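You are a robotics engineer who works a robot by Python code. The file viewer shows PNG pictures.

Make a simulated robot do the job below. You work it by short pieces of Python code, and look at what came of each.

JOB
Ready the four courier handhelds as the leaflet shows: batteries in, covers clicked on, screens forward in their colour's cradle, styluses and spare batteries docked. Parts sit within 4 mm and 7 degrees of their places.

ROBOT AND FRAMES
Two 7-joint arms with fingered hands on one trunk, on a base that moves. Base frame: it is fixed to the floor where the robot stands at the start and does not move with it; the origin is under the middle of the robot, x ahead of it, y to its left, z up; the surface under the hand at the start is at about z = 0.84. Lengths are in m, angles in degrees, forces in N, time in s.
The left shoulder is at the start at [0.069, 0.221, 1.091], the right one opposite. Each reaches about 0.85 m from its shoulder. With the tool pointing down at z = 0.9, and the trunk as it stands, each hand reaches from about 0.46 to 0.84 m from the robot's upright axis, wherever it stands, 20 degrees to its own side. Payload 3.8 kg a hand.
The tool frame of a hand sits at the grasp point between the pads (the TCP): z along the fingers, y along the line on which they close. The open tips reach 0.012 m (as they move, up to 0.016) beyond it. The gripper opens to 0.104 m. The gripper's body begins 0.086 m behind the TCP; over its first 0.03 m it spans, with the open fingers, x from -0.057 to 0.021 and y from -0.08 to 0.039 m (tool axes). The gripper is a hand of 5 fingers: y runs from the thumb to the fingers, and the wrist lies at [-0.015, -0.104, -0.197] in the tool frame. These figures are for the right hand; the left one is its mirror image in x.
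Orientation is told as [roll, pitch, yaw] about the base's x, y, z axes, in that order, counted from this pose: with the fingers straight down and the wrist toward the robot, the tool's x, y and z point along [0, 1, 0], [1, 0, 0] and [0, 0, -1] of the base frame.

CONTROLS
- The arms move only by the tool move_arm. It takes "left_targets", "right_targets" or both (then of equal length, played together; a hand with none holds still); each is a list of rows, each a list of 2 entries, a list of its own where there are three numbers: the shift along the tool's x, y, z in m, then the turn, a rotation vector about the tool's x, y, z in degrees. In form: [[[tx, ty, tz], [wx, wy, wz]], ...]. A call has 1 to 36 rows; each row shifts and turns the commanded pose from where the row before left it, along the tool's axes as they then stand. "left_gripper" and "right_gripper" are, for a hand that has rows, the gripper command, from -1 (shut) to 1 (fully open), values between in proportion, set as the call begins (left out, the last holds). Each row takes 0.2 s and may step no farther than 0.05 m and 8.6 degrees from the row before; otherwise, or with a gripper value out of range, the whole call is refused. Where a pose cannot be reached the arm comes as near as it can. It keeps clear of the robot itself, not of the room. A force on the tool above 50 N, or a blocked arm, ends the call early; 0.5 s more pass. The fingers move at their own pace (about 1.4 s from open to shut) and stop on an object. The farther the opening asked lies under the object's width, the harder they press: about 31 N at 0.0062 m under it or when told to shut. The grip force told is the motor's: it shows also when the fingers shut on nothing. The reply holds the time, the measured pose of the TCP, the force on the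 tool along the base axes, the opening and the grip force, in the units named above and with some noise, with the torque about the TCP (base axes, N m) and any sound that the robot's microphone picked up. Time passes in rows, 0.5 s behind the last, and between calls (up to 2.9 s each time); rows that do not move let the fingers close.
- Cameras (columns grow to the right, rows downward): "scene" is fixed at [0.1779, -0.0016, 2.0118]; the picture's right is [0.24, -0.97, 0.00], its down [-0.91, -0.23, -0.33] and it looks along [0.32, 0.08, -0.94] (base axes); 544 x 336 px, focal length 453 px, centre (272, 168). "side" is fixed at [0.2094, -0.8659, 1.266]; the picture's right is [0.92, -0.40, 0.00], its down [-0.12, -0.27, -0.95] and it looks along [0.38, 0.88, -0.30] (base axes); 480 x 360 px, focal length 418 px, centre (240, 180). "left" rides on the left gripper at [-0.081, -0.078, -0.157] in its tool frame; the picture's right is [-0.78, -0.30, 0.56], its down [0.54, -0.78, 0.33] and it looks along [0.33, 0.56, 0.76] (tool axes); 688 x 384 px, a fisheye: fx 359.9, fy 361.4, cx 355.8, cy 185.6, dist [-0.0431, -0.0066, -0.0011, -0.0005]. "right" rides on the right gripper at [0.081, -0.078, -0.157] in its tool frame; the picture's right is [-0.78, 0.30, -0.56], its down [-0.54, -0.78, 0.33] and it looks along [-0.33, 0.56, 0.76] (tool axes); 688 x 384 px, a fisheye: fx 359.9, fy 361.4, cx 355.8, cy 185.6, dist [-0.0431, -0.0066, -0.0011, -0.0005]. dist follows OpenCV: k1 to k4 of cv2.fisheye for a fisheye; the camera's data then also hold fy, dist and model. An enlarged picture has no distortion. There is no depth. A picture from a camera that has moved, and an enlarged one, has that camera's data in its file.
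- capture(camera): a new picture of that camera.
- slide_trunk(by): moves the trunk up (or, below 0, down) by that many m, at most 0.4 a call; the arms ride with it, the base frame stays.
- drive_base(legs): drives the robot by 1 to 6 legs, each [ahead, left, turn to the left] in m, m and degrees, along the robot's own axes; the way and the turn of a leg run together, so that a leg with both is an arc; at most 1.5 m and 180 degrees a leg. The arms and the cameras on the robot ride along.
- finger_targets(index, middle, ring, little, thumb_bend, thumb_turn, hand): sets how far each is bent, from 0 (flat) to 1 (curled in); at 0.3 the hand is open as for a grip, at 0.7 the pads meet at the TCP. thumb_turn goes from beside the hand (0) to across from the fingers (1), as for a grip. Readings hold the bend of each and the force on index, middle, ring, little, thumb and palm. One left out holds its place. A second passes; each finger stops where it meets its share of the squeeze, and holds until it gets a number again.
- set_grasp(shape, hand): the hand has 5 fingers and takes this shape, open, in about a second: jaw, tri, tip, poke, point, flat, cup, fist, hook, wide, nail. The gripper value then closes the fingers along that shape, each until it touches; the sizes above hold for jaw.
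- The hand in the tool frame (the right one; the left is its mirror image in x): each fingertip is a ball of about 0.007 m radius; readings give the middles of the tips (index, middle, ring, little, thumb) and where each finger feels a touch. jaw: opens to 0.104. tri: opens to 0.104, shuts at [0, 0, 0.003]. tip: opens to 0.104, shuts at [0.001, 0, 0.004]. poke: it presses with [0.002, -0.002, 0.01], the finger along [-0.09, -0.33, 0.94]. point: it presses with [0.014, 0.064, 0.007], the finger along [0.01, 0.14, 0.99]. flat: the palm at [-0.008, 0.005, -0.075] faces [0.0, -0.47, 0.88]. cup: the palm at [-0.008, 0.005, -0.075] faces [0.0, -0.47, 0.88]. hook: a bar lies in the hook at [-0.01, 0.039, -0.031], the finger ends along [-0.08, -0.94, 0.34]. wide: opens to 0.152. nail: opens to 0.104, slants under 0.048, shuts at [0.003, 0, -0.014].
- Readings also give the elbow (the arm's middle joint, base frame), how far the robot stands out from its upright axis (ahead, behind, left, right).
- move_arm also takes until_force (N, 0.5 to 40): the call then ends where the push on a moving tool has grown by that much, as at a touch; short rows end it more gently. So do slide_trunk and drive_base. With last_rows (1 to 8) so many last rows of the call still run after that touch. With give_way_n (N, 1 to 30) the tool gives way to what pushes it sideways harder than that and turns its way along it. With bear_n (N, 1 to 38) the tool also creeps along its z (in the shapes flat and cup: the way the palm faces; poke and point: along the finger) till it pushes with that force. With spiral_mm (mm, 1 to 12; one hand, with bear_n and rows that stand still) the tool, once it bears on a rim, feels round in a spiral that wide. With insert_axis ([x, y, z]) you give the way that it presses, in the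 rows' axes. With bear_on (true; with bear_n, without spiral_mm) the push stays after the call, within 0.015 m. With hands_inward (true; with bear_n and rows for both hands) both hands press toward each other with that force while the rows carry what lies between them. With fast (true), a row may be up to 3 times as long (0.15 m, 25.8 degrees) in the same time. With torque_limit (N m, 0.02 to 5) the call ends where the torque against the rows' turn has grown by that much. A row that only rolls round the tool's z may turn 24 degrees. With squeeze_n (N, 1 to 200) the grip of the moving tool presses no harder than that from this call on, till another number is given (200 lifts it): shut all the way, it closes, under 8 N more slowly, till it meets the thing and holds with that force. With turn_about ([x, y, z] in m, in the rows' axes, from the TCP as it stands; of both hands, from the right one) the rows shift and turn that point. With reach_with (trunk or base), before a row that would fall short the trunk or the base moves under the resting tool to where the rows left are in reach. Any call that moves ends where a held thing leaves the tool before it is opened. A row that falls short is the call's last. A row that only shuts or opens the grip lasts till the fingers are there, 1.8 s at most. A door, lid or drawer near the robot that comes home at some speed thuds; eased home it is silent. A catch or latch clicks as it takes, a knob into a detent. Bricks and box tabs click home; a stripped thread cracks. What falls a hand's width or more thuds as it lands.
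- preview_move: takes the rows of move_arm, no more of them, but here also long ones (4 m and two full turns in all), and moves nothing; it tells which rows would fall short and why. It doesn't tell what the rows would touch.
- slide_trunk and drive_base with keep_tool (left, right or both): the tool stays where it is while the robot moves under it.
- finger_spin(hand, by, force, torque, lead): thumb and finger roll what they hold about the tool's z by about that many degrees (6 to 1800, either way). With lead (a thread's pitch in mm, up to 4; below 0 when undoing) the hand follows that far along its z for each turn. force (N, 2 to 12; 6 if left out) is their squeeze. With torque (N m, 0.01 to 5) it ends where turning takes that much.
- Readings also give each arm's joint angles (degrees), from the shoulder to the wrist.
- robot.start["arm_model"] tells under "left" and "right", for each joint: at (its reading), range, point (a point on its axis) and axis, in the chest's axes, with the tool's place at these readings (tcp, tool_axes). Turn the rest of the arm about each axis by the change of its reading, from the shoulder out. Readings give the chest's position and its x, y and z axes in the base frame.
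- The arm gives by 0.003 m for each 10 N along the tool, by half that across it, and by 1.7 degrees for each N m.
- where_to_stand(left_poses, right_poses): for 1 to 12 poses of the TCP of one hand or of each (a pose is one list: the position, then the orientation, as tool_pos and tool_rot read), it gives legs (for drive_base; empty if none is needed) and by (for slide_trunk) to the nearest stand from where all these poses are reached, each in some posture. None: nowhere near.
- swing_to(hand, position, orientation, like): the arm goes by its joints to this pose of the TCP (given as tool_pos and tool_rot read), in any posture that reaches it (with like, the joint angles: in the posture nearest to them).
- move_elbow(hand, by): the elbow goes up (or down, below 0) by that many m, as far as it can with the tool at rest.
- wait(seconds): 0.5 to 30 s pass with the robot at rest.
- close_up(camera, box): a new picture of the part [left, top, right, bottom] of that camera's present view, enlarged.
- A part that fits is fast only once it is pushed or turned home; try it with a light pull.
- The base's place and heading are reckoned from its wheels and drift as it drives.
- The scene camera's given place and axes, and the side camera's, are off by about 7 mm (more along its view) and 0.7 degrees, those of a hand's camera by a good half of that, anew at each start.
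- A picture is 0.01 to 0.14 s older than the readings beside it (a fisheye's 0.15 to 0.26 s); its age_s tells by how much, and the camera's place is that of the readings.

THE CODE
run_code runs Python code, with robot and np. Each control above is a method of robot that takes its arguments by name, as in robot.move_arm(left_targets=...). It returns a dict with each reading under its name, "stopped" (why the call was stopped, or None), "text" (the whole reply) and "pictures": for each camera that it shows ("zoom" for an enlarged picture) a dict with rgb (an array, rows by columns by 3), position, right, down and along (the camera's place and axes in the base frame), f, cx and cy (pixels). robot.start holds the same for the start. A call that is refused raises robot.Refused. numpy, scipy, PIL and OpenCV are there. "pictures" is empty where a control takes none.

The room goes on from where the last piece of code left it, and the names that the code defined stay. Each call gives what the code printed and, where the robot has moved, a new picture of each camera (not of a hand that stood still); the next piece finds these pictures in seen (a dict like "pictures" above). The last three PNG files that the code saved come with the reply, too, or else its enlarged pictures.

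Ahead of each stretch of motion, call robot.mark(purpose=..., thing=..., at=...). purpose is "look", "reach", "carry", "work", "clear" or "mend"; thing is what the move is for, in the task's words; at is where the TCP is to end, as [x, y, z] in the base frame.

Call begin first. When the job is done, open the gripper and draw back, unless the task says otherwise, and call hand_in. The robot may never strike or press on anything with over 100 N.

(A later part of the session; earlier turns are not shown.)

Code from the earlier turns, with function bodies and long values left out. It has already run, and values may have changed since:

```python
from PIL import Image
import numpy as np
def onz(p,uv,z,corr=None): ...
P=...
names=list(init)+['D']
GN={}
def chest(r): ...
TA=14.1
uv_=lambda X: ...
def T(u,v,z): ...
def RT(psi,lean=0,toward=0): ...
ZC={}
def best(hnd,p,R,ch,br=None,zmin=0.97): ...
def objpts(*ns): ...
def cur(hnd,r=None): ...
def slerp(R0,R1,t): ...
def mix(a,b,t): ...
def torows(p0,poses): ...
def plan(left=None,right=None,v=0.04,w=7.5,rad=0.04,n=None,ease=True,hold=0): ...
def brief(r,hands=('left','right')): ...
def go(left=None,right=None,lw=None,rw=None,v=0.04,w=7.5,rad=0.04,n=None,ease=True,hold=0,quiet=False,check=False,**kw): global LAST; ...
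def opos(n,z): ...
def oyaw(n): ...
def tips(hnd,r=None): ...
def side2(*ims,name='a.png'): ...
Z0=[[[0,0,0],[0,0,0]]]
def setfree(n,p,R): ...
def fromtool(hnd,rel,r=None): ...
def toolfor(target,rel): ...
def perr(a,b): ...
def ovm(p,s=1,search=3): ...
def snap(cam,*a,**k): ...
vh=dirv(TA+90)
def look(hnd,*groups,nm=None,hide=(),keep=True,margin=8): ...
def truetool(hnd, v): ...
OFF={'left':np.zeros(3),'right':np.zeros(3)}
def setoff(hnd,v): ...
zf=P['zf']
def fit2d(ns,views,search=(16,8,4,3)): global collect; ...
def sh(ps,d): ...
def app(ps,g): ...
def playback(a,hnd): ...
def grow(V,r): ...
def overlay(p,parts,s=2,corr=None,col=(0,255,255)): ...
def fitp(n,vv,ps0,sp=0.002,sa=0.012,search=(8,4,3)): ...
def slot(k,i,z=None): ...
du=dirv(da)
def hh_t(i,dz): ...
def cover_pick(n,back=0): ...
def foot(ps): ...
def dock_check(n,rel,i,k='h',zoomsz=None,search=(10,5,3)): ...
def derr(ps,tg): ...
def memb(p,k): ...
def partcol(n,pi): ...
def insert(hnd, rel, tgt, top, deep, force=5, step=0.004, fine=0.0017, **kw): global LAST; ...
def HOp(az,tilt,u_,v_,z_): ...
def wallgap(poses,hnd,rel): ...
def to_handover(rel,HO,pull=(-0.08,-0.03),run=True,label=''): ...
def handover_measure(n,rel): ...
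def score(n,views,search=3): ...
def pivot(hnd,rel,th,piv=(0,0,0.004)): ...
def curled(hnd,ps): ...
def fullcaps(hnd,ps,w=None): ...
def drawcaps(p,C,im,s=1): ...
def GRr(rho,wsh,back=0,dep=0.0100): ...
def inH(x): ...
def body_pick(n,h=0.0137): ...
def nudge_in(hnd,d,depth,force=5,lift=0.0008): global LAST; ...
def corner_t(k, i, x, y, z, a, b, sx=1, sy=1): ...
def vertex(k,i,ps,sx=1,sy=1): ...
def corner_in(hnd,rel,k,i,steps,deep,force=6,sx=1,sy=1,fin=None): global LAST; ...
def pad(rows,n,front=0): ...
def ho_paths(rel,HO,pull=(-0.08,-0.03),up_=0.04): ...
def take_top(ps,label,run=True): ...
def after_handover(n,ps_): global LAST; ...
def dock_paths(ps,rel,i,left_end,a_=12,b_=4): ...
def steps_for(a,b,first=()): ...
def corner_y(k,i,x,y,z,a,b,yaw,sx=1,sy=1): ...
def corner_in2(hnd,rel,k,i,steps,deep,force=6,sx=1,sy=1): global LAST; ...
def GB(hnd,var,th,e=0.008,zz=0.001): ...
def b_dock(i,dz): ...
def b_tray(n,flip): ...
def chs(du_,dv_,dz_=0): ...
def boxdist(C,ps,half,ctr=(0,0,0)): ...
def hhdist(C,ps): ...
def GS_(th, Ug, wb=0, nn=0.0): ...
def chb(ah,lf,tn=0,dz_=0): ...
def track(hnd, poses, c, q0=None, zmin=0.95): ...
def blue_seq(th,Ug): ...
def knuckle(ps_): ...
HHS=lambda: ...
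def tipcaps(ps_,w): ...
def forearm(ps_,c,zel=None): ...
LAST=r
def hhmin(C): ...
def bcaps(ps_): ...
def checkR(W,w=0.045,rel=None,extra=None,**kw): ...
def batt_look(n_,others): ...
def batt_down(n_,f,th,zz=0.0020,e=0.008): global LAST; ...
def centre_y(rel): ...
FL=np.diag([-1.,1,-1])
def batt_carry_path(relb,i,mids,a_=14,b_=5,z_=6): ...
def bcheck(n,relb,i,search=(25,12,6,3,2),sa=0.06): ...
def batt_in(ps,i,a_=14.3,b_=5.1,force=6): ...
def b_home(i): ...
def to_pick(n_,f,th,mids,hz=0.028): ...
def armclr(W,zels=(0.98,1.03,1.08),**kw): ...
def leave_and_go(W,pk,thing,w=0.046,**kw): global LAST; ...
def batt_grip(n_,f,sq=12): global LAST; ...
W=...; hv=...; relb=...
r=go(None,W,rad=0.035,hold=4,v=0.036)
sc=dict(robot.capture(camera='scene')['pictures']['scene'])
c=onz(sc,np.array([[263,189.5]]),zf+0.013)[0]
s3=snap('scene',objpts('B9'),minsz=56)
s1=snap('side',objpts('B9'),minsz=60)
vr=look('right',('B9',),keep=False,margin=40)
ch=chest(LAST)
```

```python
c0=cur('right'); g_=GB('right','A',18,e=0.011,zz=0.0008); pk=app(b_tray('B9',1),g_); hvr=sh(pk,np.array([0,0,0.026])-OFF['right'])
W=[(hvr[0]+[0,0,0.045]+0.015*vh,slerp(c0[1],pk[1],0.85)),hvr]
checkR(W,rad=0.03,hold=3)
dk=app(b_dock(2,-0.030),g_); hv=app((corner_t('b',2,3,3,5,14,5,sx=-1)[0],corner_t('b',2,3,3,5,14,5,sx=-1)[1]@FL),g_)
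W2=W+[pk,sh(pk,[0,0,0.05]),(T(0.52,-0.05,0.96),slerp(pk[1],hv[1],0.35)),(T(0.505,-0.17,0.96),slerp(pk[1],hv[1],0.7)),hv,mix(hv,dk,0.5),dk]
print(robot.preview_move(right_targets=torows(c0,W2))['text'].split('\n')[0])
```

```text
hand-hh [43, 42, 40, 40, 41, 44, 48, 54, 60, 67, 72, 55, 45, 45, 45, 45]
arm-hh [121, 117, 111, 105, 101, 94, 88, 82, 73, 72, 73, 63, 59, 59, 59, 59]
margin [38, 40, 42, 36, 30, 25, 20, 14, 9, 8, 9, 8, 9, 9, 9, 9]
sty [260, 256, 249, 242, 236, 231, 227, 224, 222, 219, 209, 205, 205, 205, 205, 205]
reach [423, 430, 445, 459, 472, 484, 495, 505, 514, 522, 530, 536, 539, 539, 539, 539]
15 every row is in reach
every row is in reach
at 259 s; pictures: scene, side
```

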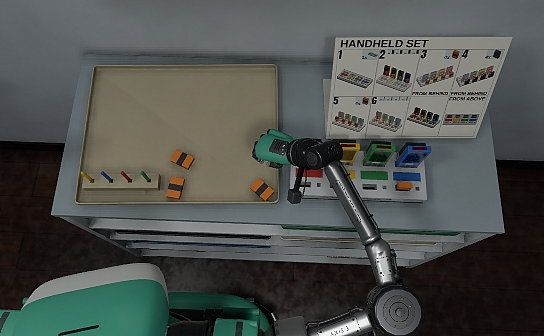

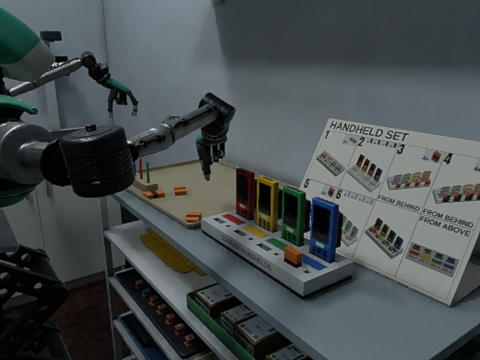

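```python
robot.mark(purpose='mend',thing='fallen spare battery: reach for it again',at=pk[0].tolist())
r=go(None,W,rw=0.044,rad=0.03,hold=3); print(r['right_elbow'])
vr=batt_look('B9',[])
X=tips('right')[[0,4]]+OFF['right']; bp=b_tray('B9',1); print(((X-bp[0])@bp[1]*1000).round(1))
wr=cur('right')[0]+cur('right')[1]@[-0.015,-0.104,-0.197]; el=np.array(LAST['right_elbow']); print('forearm now, at pick',1000*hhmin([(el,wr,0.042)]),1000*hhmin([(el-[0,0,0.014],wr-[0,0,0.028],0.042)]))
ovm(vr[0]).save('a.png')
z=robot.close_up(camera='side',box=[150,90,330,225]); Image.fromarray(z['pictures']['zoom']['rgb']).resize((960,720)).save('b.png')
```

```text
t 262.2 stopped: None
  right [0.51, 0.1175, 0.8874] [18.0, 0.0, 151.3] F [0.4, -0.5, -0.8] T [-0.02, 0.02, -0.03] w 0.0416 g 0.2 ff [0.0, 0.1, 0.1, 0.1, 0.1, 0.0] q [106, 37, -101, 70, 128, -109, -98]
  >> right joints allow a turn about the tool's z of: [270.0, -70.0]
[0.3833, -0.0735, 1.1043]
it 3 n 218 median px 0.255 inl 0.89
('right', 262.2) [-0.8274  2.3659  2.0425] [ 0.1559 -0.4231 -0.2395]
right offset mm [ 0.3 -1.3 -3.3] deg [-0.24  0.07  0.45]
[[-15.2 -28.3  27.8]
 [-14.9  30.3  29.7]]
forearm now, at pick 58.500427184247506 40.230511565952135
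at 262 s; pictures: scene, right, side, a.png, b.png
```

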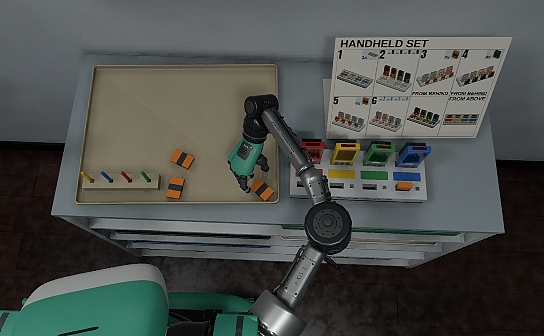

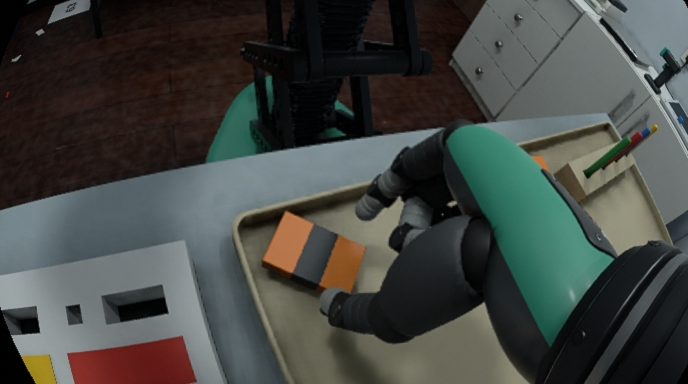

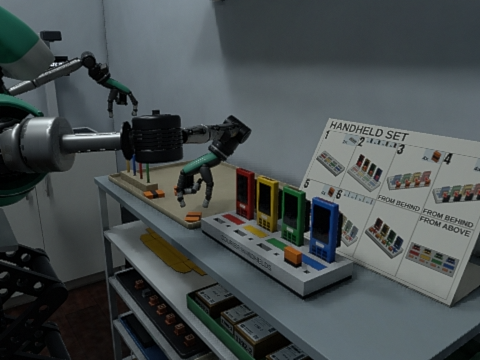

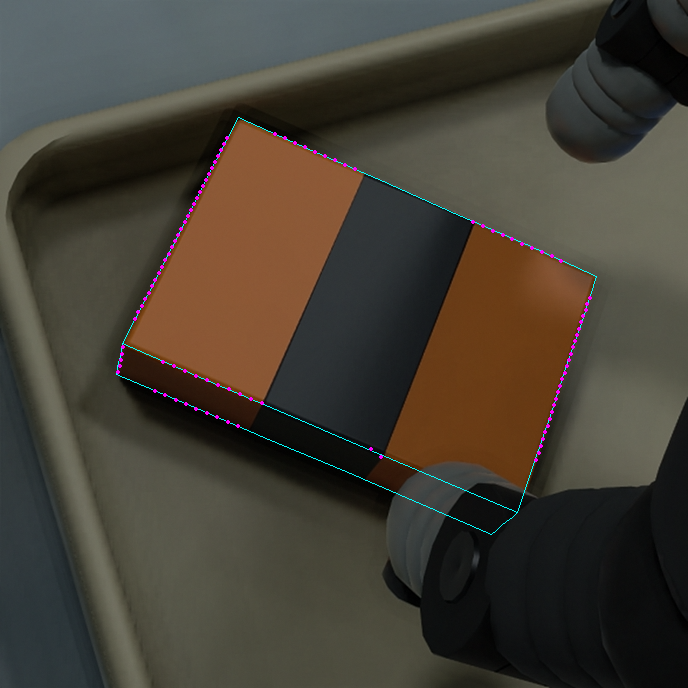

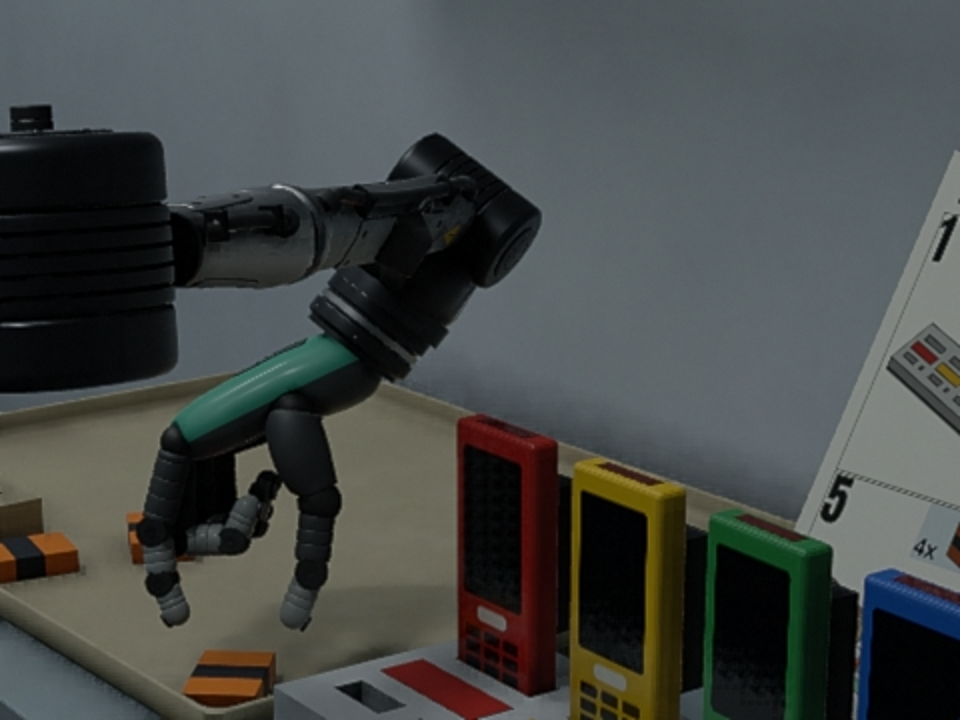

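```python
def batt_down2(n_,f,th,e=0.011,dy=0):
    global LAST
    pk=app(b_tray(n_,f),GB('right','A',th,e=e,zz=0.0)); t=sh(pk,-OFF['right']+dy*pk[1][:,1]); a=cur('right'); h0=a[0][2]-t[0][2]
    poses=[sh(mix(a,t,0.6),[0,0,0.6*h0-0.005]),sh(t,[0,0,h0-0.010])]; z=h0-0.010
    while z>-0.0035: z-=(min(0.005,z-0.0035) if z>0.0045 else 0.0012); poses.append(sh(t,[0,0,z]))
    r=robot.move_arm(right_targets=torows(a,poses),until_force=2.5); LAST=r; brief(r,['right']); print(r.get('right_touch'))
    vr=look('right',(n_,),keep=False,margin=20); setoff('right',vr[0])
    X=tips('right')[[0,4]]+OFF['right']; bp=b_tray(n_,f); Y=((X-bp[0])@bp[1]*1000); print(Y.round(1)); ovm(vr[0]).save('b.png'); return Y,vr
Y,vr=batt_down2('B9',1,18)
```

```text
t 265.1 stopped: stopped in row 11 (right hand): the force on the tool changed by as much as was asked; the commanded pose now lies on the row's line, as far along as the tool got
  right [0.5091, 0.1195, 0.8575] [18.0, 0.1, 151.2] F [-0.4, -0.7, 1.5] T [0.0, -0.03, -0.01] w 0.0418 g 0.0 ff [0.1, 0.0, 0.0, 0.1, 1.1, 0.0] q [103, 37, -101, 70, 126, -107, -99]
  >> right joints allow a turn about the tool's z of: [270.0, -70.0] / stopped in row 11 (right hand): the force on the tool changed by as much as was asked; the commanded pose now lies on the row's line, as far along as the tool got
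[None, None, None, None, [-0.0052, -0.0324, 0.0121]]
it 3 n 243 median px 0.311 inl 0.90
('right', 265.1) [-1.7941  2.475   1.0109] [ 0.3269 -0.3815 -0.1377]
right offset mm [ 0.2 -2.4 -2.5] deg [-0.22  0.27  0.39]
[[-15.5 -29.7  -1.4]
 [-15.1  28.9   0.6]]
at 265 s; pictures: scene, right, side, b.png
```

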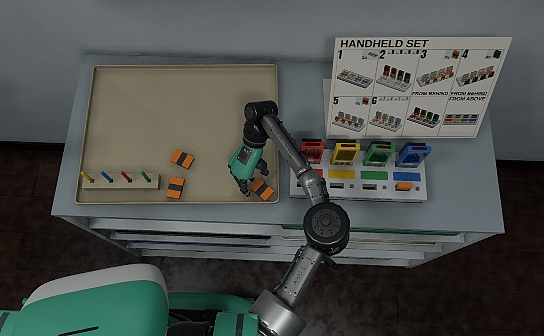

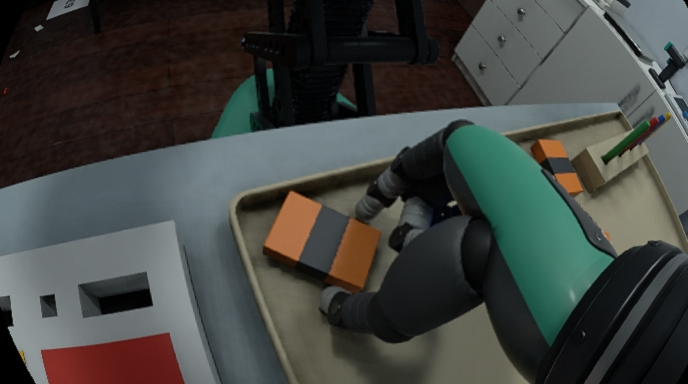

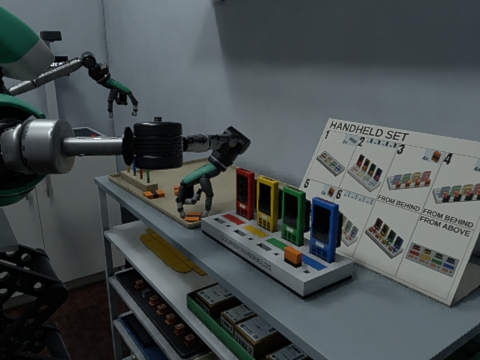

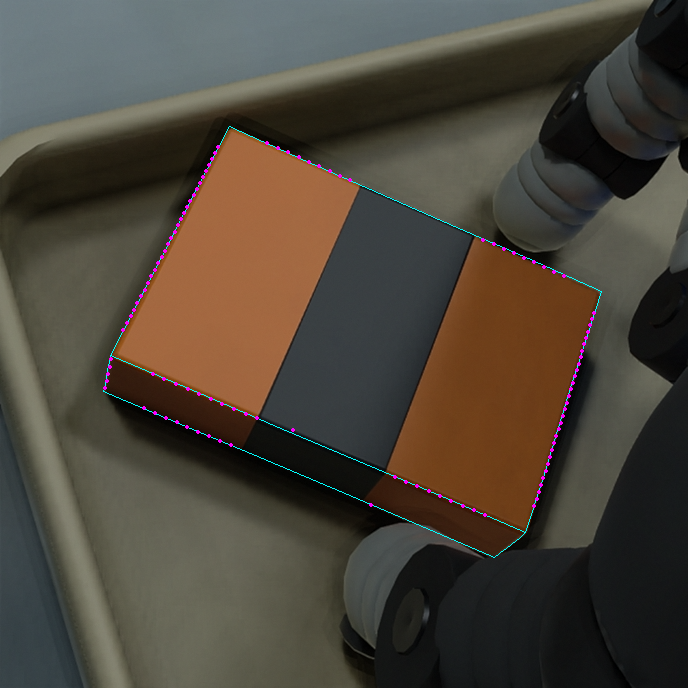

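```python
relb=batt_grip('B9',1)
def held_rel(relb,n='fBg'):
    nm=names+[n]; setfree(n,*fromtool('right',relb)); v=snap('right',objpts(n),nm=nm,margin=20); GN.setdefault(v['grp'],np.zeros(6))
    tp=truetool('right',v); p0=app(tp,relb); q=fitp(n,[v],p0,sp=0.002,sa=0.05,search=(25,12,6,3,2)); ovm(v).save('a.png')
    rel=(tp[1].T@(q[0]-tp[0]),tp[1].T@q[1]); print('change',perr(rel,relb),'tips',((np.array(LAST['right_fingertips'])[[0,4]]-rel[0])@rel[1]@FL*1000).round(1)); return rel
c0=cur('right'); robot.mark(purpose='carry',thing='spare battery to the green cradle',at=toolfor(b_home(2),relb)[0].tolist())
r=robot.move_arm(right_targets=torows(c0,[sh(c0,[0,0,0.005]),sh(c0,[0,0,0.015])])+Z0*2); LAST=r; brief(r,['right']); print(r.get('right_touch'))
relb=held_rel(relb)
```

```text
t 265.8 stopped: None
  right [0.509, 0.1197, 0.8579] [18.0, 0.0, 151.2] F [-0.3, 0.6, 2.6] T [0.01, 0.03, 0.04] w 0.0277 g 5.1 ff [3.7, 0.1, 0.0, 0.1, 2.0, 0.0] q [103, 37, -101, 70, 126, -107, -99]
  >> right joints allow a turn about the tool's z of: [270.0, -70.0]
t 266.7 stopped: None
  right [0.5091, 0.1196, 0.8577] [18.0, 0.0, 151.2] F [-0.2, 0.8, 2.2] T [-0.05, -0.04, 0.03] w 0.0273 g 5.0 ff [6.0, 0.0, 0.0, 0.1, 7.7, 0.1] q [103, 37, -101, 70, 126, -107, -99]
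  >> right joints allow a turn about the tool's z of: [270.0, -70.0]
[[0.0002, 0.0168, 0.0032], None, None, None, [-0.001, -0.0214, 0.0048]] [[-0.0002, 0.0213, 0.0043], [-0.0089, -0.0023, -0.0545], [-0.0253, -0.007, -0.062], [-0.036, -0.0079, -0.0682], [-0.0002, -0.0249, 0.0034]]
it 3 n 83 median px 0.111 inl 0.99
('right', 266.7) [-2.3265  2.1383  0.391 ] [ 0.0622 -0.0956 -0.1374]
it 4 n 127 median px 0.292 inl 0.77
tips on battery [[-15.8 -22.9  -2. ]
 [-16.   23.3  -1.1]]
t 267.8 stopped: None
  right [0.5079, 0.12, 0.8729] [18.0, -0.1, 151.2] F [-0.6, 0.2, -1.4] T [0.02, 0.02, 0.01] w 0.0281 g 5.0 ff [6.3, 0.0, 0.0, 0.0, 6.3, 0.1] q [104, 37, -100, 71, 126, -108, -98]
  >> right joints allow a turn about the tool's z of: [270.0, -70.0]
[[0.0, 0.0168, 0.004], None, None, None, [0.0002, -0.0193, 0.0034]]
it 4 n 142 median px 0.326 inl 0.74
change (array([-0.598 ,  0.2201,  1.2012]), array([-0.0484, -2.5326, -0.1605])) tips [[-15.6 -22.6  -1.4]
 [-15.7  23.6  -0.4]]
at 268 s; pictures: scene, right, side, a.png
```

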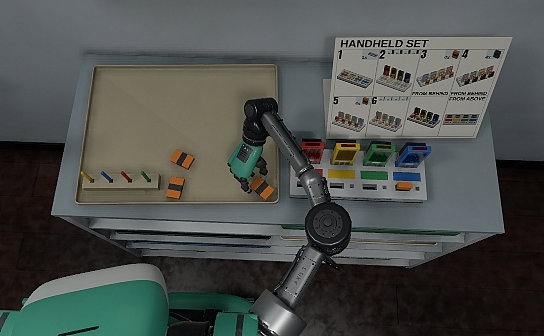

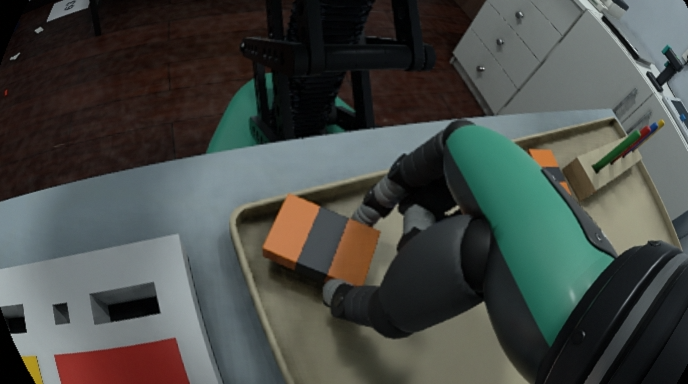

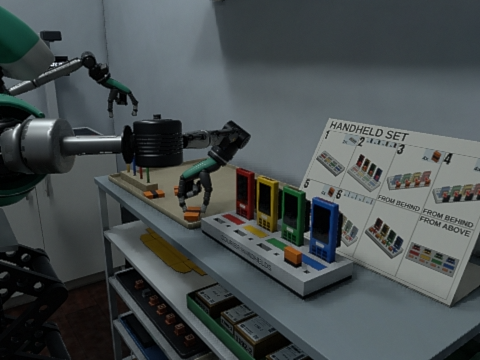

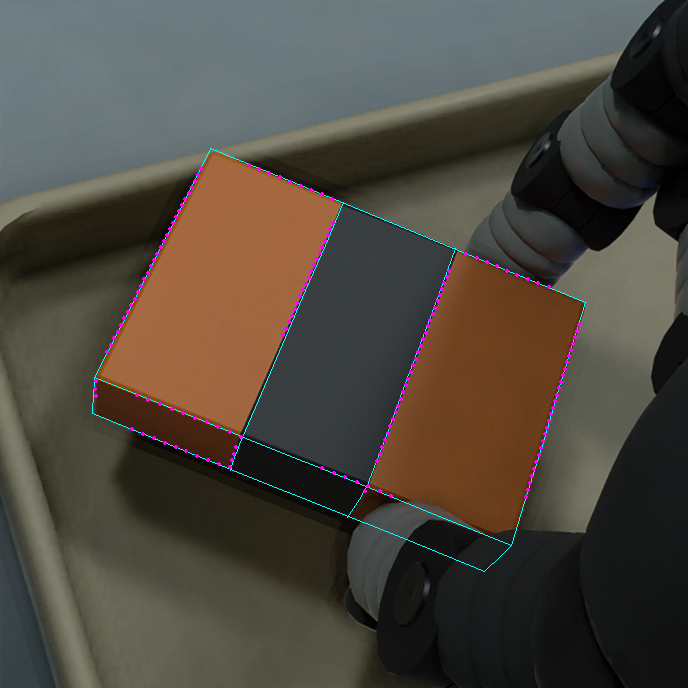

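```python
r=robot.move_arm(right_targets=Z0*2,right_gripper=-1,squeeze_n=11); LAST=r; brief(r,['right']); print(r.get('right_touch'),r['right_fingertips'])
relb=held_rel(relb)
```

```text
t 268.3 stopped: None
  right [0.5079, 0.12, 0.8729] [18.0, 0.0, 151.2] F [-0.3, 0.3, -1.1] T [0.01, 0.0, 0.01] w 0.0285 g 5.0 ff [5.9, 0.1, 0.1, 0.1, 5.9, 0.0] q [104, 37, -100, 71, 126, -108, -98]
  >> right joints allow a turn about the tool's z of: [270.0, -70.0]
[[-0.0001, 0.0171, 0.0041], None, None, None, [-0.0006, -0.0189, 0.0033]] [[-0.0002, 0.0213, 0.0043], [-0.0091, -0.0014, -0.0578], [-0.0253, -0.0048, -0.0636], [-0.037, -0.0066, -0.0704], [-0.0002, -0.0249, 0.0034]]
it 4 n 135 median px 0.240 inl 0.76
change (array([-0.0352, -0.0785, -0.1377]), array([-0.0548, -0.4002,  0.0823])) tips [[-15.5 -22.7  -1.6]
 [-15.6  23.5  -0.6]]
at 268 s; pictures: scene, side, a.png
```

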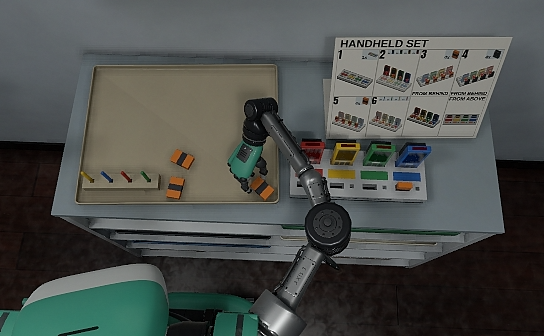

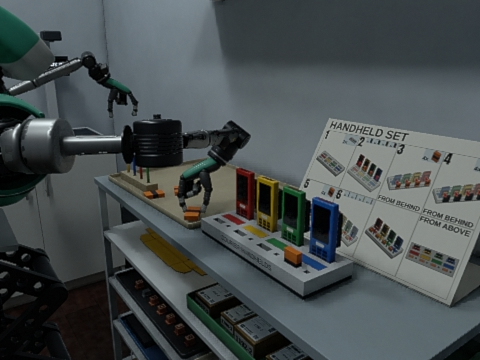

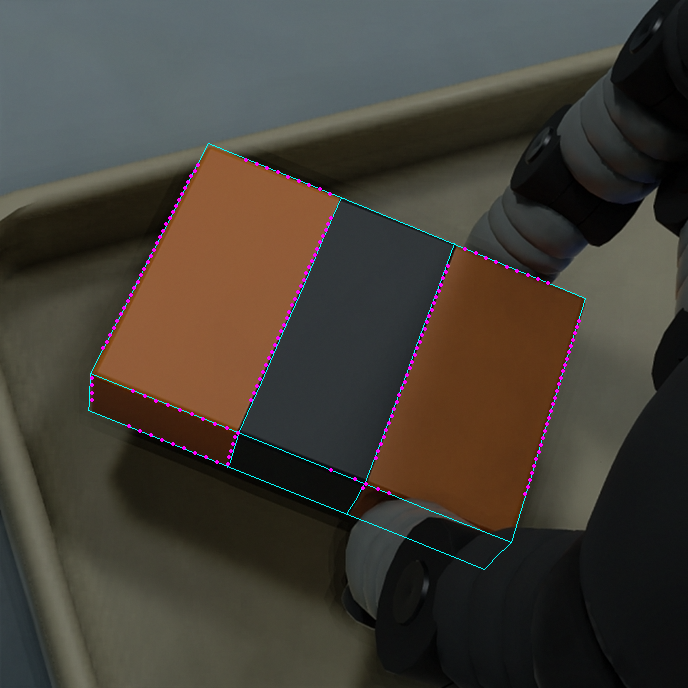

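```python
c0=cur('right'); hv=sh(toolfor(corner_t('b',2,3,3,7,14,5,sx=-1),relb),-np.array([0.003,0,-0.001]))
W=[sh(c0,[0,0,0.045]),(T(0.52,-0.06,0.955),slerp(c0[1],hv[1],0.35)),(T(0.505,-0.17,0.955),slerp(c0[1],hv[1],0.72)),sh(hv,[0,0,0.016]),hv]
if checkR(W,w=0.032,rel=relb,rad=0.03,hold=4,v=0.03,w_=None) if False else checkR(W,w=0.032,rel=relb,rad=0.03,hold=4,v=0.03):
    L=playback(plan(None,W,rad=0.03,hold=4,v=0.03),'right'); print([round(float((app(x,relb)[0]-0.028*app(x,relb)[1][:,0])[2]),3) for x in L])
    r=go(None,W,rad=0.03,hold=4,v=0.03); print(r.get('right_touch'),r['right_elbow'])
    if not r['stopped']: ps,vv=bcheck('fBs2',relb,2,search=(30,15,8,4,2),sa=0.1)
```

```text
hand-hh [35, 48, 64, 49, 36, 29, 29, 38, 43, 48, 51, 50, 48, 46, 43, 42, 42, 42, 42, 42, 42]
arm-hh [48, 61, 77, 85, 95, 107, 120, 128, 134, 143, 153, 160, 165, 170, 175, 177, 175, 175, 175, 175, 175]
margin [8, 9, 8, 8, 10, 11, 17, 23, 29, 35, 36, 34, 32, 28, 20, 16, 12, 12, 12, 12, 12]
sty [203, 204, 219, 242, 260, 279, 300, 321, 344, 367, 393, 420, 448, 476, 504, 524, 524, 524, 524, 524, 524]
reach [537, 536, 528, 511, 494, 477, 461, 447, 435, 427, 423, 429, 440, 454, 469, 481, 482, 482, 482, 482, 482]
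20 every row is in reach
[0.868, 0.883, 0.909, 0.919, 0.924, 0.927, 0.928, 0.927, 0.923, 0.92, 0.917, 0.914, 0.912, 0.911, 0.909, 0.903, 0.892, 0.892, 0.892, 0.892, 0.892]
t 272.4 stopped: None
  right [0.574, -0.1725, 0.935] [-55.1, -5.3, 100.1] F [0.3, -0.9, -0.1] T [-0.01, 0.02, 0.02] w 0.0297 g 5.0 ff [5.8, 0.1, 0.1, 0.0, 5.9, 0.1] q [108, 105, -100, 90, 154, -59, -144]
  >> right joints allow a turn about the tool's z of: [130.0, -90.0]
[[0.0005, 0.0167, 0.0046], None, None, None, [0.0005, -0.0194, 0.0035]] [0.1195, -0.2648, 1.0776]
right offset mm [ 3.1  0.3 -0.8] deg [-0.08  0.06 -0.05]
it 4 n 180 median px 0.377 inl 0.71
vertex x,y,z [1.77 2.12 5.83] a,b,yaw [14.13  5.17 -0.54]
vertex x,y,z [1.36 1.83 6.15] a,b,yaw [13.7   5.02  0.16]
at 272 s; pictures: scene, right, side, a.png, b.png
```

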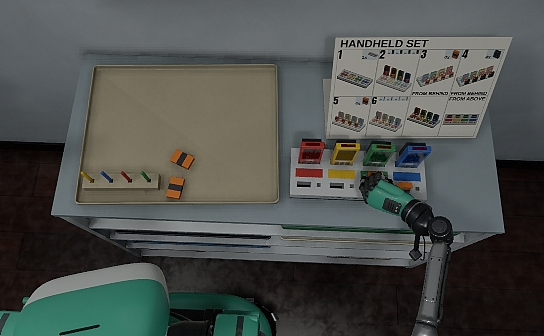

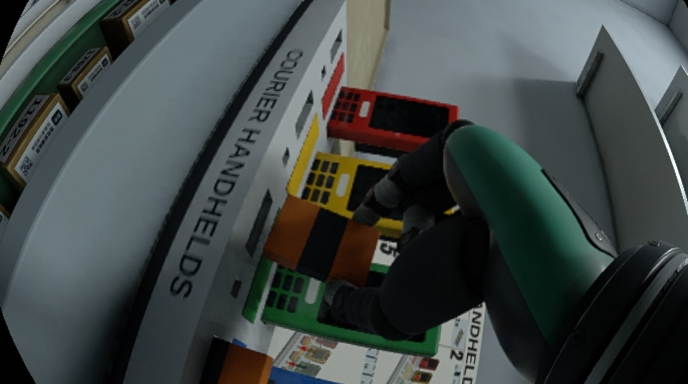

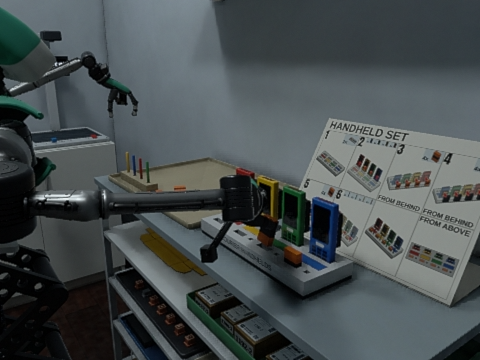

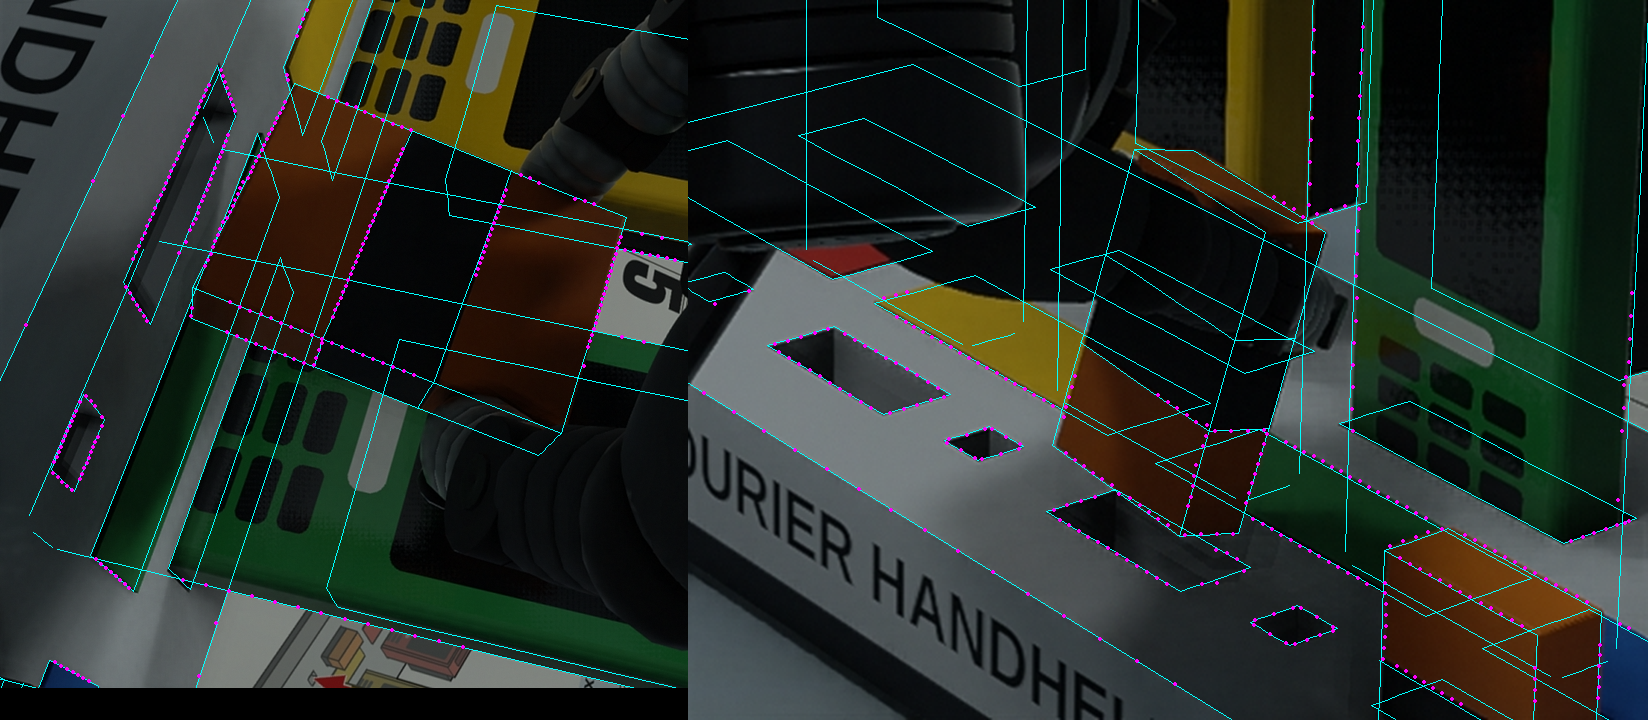

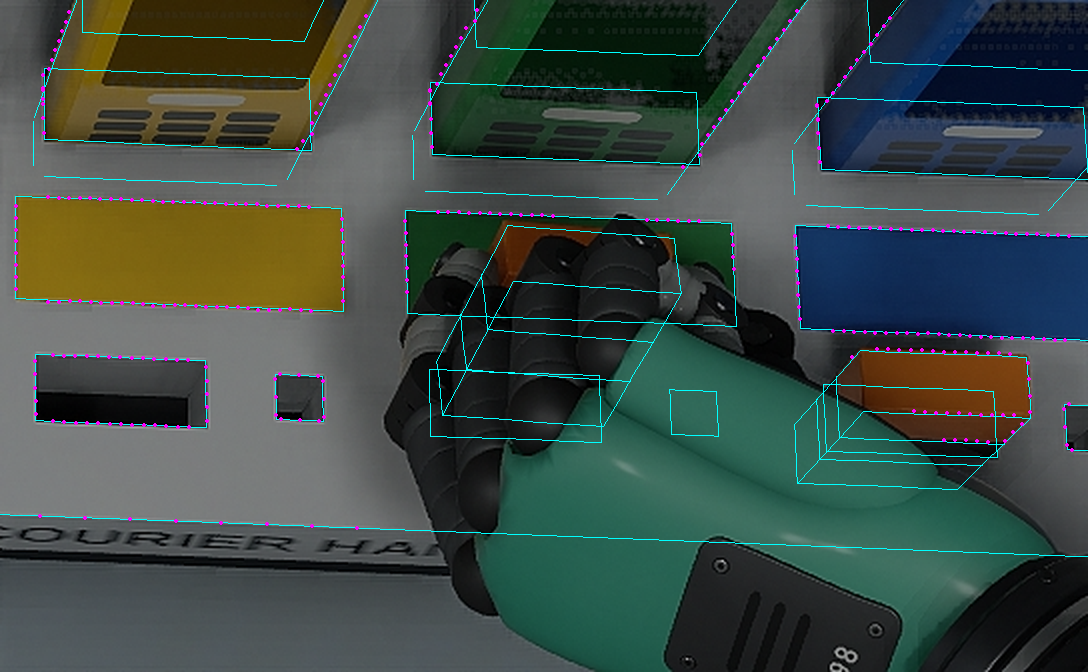

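```python
SB=[(2.0,2.1,3.2,1),(2.0,2.1,0.6,1),(1.7,1.8,-1.2,1),(0.0,0.6,-1.6,1),(-1.8,-0.6,-1.8,1),(-2.1,-0.7,-2.6,1),(-1.6,-0.6,-4.0,0.95),(-0.8,-0.3,-5.6,0.8),(0,0.1,-7.4,0.6),(0.6,0.5,-9.6,0.38),(0.9,0.8,-12.2,0.17),(0.95,0.8,-15,0)]
rl=batt_in(ps,2,13.8,5.0,force=6)
```

```text
t 276.3 stopped: stopped in row 17 (right hand): the force on the tool changed by as much as was asked; the commanded pose now lies on the row's line, as far along as the tool got
  right [0.5622, -0.171, 0.8987] [-68.9, -0.2, 100.6] F [-1.8, -0.7, 1.9] T [0.0, -0.04, 0.05] w 0.029 g 6.2 ff [6.9, 0.0, 0.1, 0.0, 7.2, 0.0] q [133, 115, -125, 95, 150, -54, -162]
  >> right joints allow a turn about the tool's z of: [80.0, -280.0] / stopped in row 17 (right hand): the force on the tool changed by as much as was asked; the commanded pose now lies on the row's line, as far along as the tool got
vertex x,y,z [  1.69   1.34 -26.88] a,b,yaw [ 0.01 -0.31 -0.04]
[[-0.0004, 0.0172, 0.004], None, None, None, [-0.0008, -0.0189, 0.0028]] [0.0831, -0.253, 1.0213]
at 276 s; pictures: scene, right, side
```

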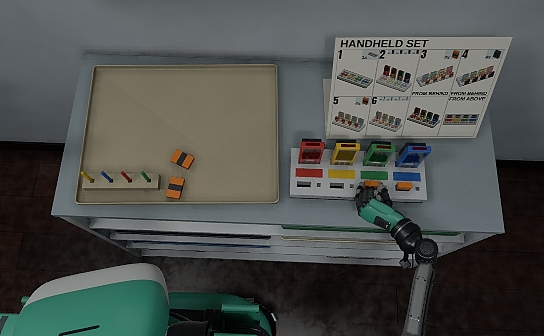

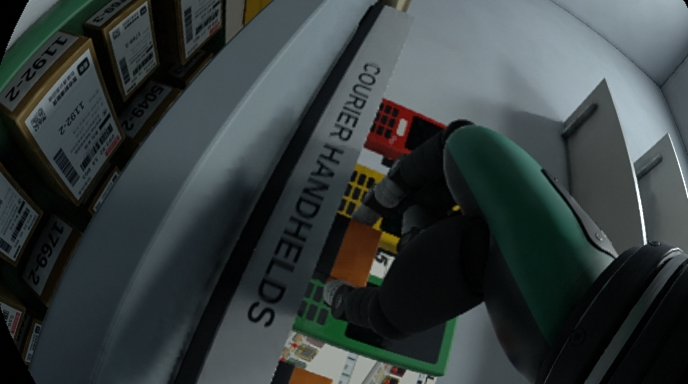

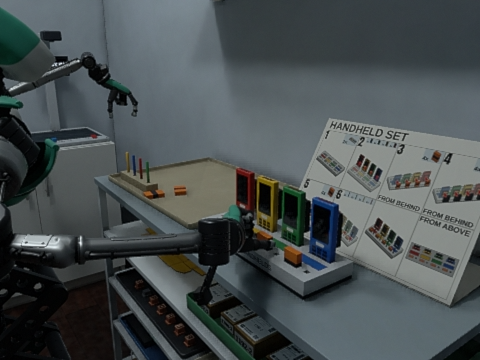

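```python
setfree('fBs2',*b_home(2)); names.append('fBs2'); ch=chest(LAST)
def full_preview(W,pk,g_,i,mids):
    c0=cur('right'); t=corner_t('b',i,3,3,5,14,5,sx=-1); hv=app((t[0],t[1]@FL),g_); dk=app(b_dock(i,-0.030),g_)
    W2=[pk,sh(pk,[0,0,0.05])]+[(T(u_,v_,zz),slerp(pk[1],hv[1],s)) for u_,v_,zz,s in mids]+[hv,mix(hv,dk,0.5),dk]
    print('all:',robot.preview_move(right_targets=torows(c0,W+W2))['text'].split('\n')[0][:250])
W,pk=to_pick('B7',0,28,[(0.505,-0.14,0.965,0.38),(0.56,0.03,0.965,0.7)])
checkR(W,rad=0.035)
full_preview(W,pk,GB('right','A',28,e=0.011),1,[(0.575,0.04,0.955,0.3),(0.51,-0.10,0.955,0.62)])
```

```text
hand-hh [48, 52, 55, 53, 50, 49, 45, 43, 38, 36, 46, 49, 59, 75, 94, 113, 125, 140, 157, 176, 191, 192]
arm-hh [199, 204, 210, 213, 216, 218, 219, 220, -99, -99, -99, -99, -99, -99, -99, 200, 197, 192, 185, 179, 173, 170]
margin [9, 11, 12, 9, 13, 21, 16, 12, -99, -99, -99, -99, -99, -99, -99, 8, 11, 14, 17, 20, 23, 24]
sty [515, 515, 493, 469, 447, 425, 405, 386, 367, 347, 325, 304, 280, 253, 229, 208, 182, 154, 126, 99, 79, 78]
reach [464, 458, 429, 402, 376, 352, 328, 307, 289, 274, 266, 262, 263, 270, 279, 290, 302, 316, 331, 347, 359, 361]
21 every row is in reach
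all: every row is in reach
at 276 s; pictures: scene, side
```

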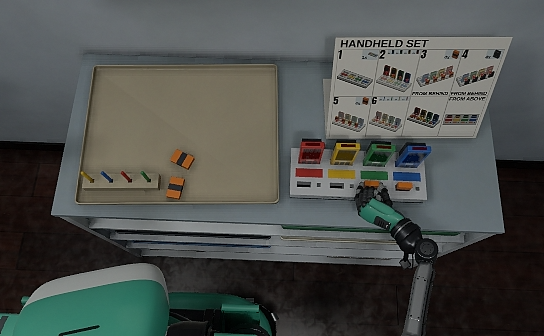

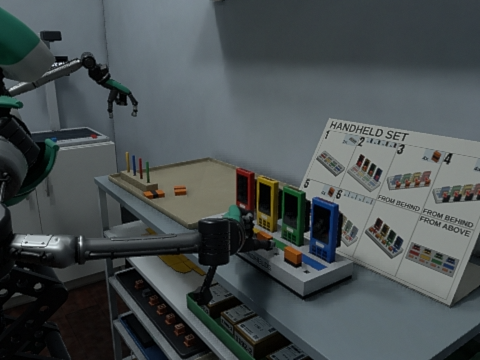

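```python
c0=cur('right'); pk=app(b_tray('B7',0),GB('right','A',28,e=0.011)); hvr=sh(pk,np.array([0,0,0.026])-np.array([0.001,0.0,-0.0025]))
W=[sh(c0,[0,0,0.035]-0.006*du),(T(0.515,-0.14,0.97),RT(66,26,185)),(T(0.60,0.03,0.965),RT(22,16,-125)),sh(hvr,[0,0,0.02]),hvr]
if checkR(W,rad=0.035):
    r=leave_and_go(W,pk,'spare battery for the yellow cradle',w=0.045)
    vr=batt_look('B7',[('B8',)])
    X=tips('right')[[0,4]]+OFF['right']; bp=b_tray('B7',0); print(((X-bp[0])@bp[1]*1000).round(1)); ovm(vr[0]).save('a.png')
```

```text
hand-hh [48, 51, 53, 51, 49, 47, 44, 41, 35, 26, 23, 24, 37, 56, 76, 85, 96, 110, 126, 143, 161, 180, 195, 195]
arm-hh [199, 202, 200, 195, 189, 183, 177, 172, 165, 158, 151, 144, 137, 130, 127, 129, 137, 148, 159, 166, 170, 173, 171, 171]
margin [9, 11, 11, 16, 26, 31, 31, 30, 29, 28, 27, 26, 26, 26, 26, 26, 24, 23, 22, 21, 22, 23, 24, 25]
sty [515, 515, 493, 469, 446, 423, 401, 379, 357, 335, 316, 299, 283, 270, 255, 240, 216, 192, 167, 143, 119, 94, 76, 75]
reach [464, 458, 437, 420, 407, 398, 392, 389, 386, 380, 374, 371, 369, 371, 373, 371, 365, 357, 353, 351, 353, 358, 364, 365]
23 every row is in reach
t 283.3 stopped: None
  right [0.5321, 0.3166, 0.8835] [28.0, -0.1, -12.6] F [0.9, -0.9, 0.0] T [-0.02, -0.03, -0.02] w 0.0437 g 0.0 ff [0.0, 0.1, 0.0, 0.0, 0.0, 0.0] q [103, 41, -97, 120, 42, -72, 122]
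  >> right joints allow a turn about the tool's z of: [80.0, -360.0]
[0.3749, -0.0906, 1.0864]
it 3 n 178 median px 0.214 inl 0.87
('right', 283.3) [ 0.4594  0.0715 -1.1073] [-0.028  -0.183  -0.0567]
right offset mm [-0.8  0.2  0.8] deg [0.12 0.06 0.14]
[[-16.7 -30.1  29. ]
 [-17.2  29.9  28.5]]
at 283 s; pictures: scene, right, side, a.png
```

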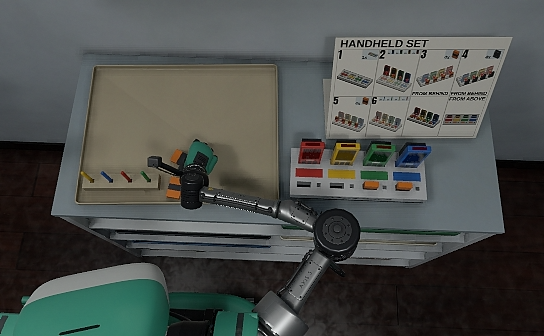

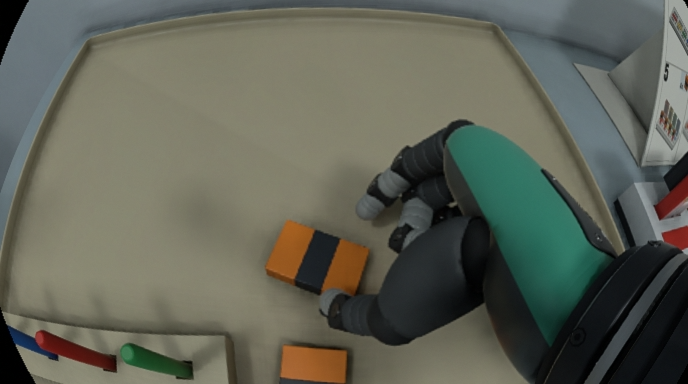

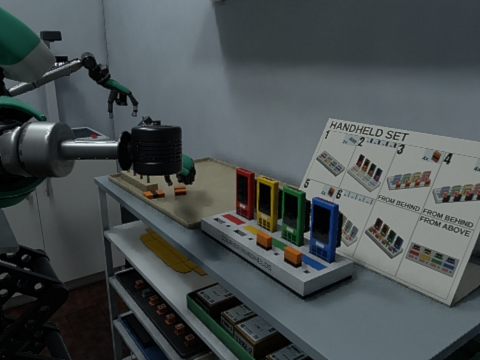

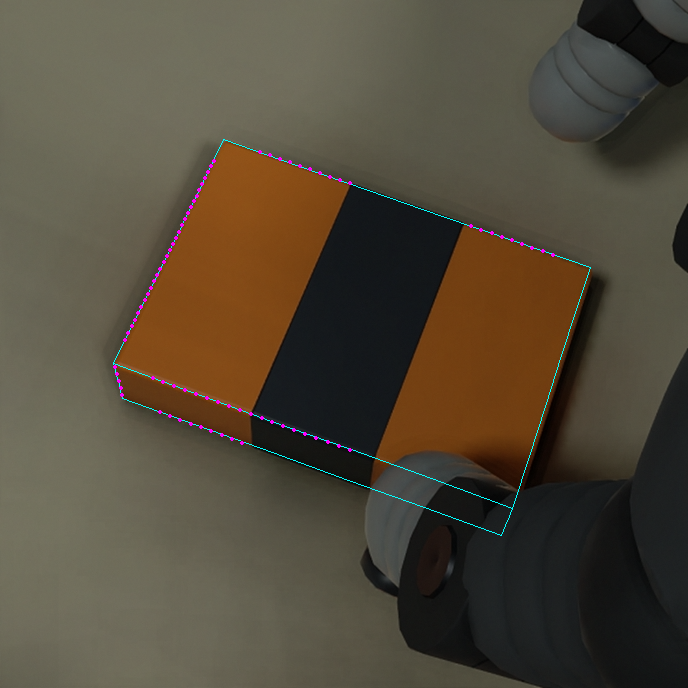

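```python
Y,vr=batt_down2('B7',0,28)
if LAST['stopped'] and Y[:,2].max()<2.5:
    relb=batt_grip('B7',0,sq=8)
```

```text
t 285.8 stopped: stopped in row 10 (right hand): the force on the tool changed by as much as was asked; the commanded pose now lies on the row's line, as far along as the tool got
  right [0.53, 0.317, 0.857] [28.1, 0.0, -12.6] F [-0.3, 0.4, 1.0] T [0.0, 0.03, 0.02] w 0.0456 g 0.0 ff [0.1, 0.1, 0.0, 0.1, 1.3, 0.0] q [100, 40, -99, 119, 38, -70, 124]
  >> right joints allow a turn about the tool's z of: [80.0, -360.0] / stopped in row 10 (right hand): the force on the tool changed by as much as was asked; the commanded pose now lies on the row's line, as far along as the tool got
[None, None, None, None, [-0.0053, -0.0329, 0.0107]]
it 3 n 211 median px 0.296 inl 0.86
('right', 285.8) [-2.0432  0.4896  2.2687] [ 0.1951  0.0176 -0.3131]
right offset mm [ 1.3  1.7 -2.1] deg [-0.17 -0.18  0.27]
[[-14.4 -28.9  -0.8]
 [-15.3  30.3  -0.9]]
t 286.9 stopped: None
  right [0.5299, 0.3171, 0.8572] [28.1, 0.0, -12.6] F [-0.9, 0.5, 2.0] T [0.01, 0.02, -0.02] w 0.0306 g 6.8 ff [3.6, 0.1, 0.1, 0.0, 5.0, 0.0] q [100, 40, -99, 119, 38, -70, 124]
  >> right joints allow a turn about the tool's z of: [80.0, -360.0]
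t 287.6 stopped: None
  right [0.5301, 0.3172, 0.8572] [28.1, 0.0, -12.5] F [-0.5, 0.8, 2.1] T [0.04, 0.0, 0.04] w 0.0301 g 3.2 ff [5.1, 0.1, 0.0, 0.0, 5.0, 0.1] q [100, 40, -99, 119, 38, -70, 124]
  >> right joints allow a turn about the tool's z of: [80.0, -360.0]
[[-0.0014, 0.0183, 0.0049], None, None, None, [-0.0003, -0.0195, 0.0045]] [[-0.0002, 0.0233, 0.0038], [-0.0093, -0.0039, -0.0547], [-0.0254, -0.0059, -0.0612], [-0.0368, -0.0075, -0.0673], [-0.0001, -0.0245, 0.0027]]
it 3 n 20 median px 0.109 inl 1.00
('right', 287.6) [-1.405   0.1341  1.0105] [ 0.0375 -0.0044 -0.0737]
it 4 n 150 median px 0.195 inl 0.87
tips on battery [[-15.  -24.   -0.8]
 [-15.6  23.8   0. ]]
at 288 s; pictures: scene, right, side, b.png, a.png
```

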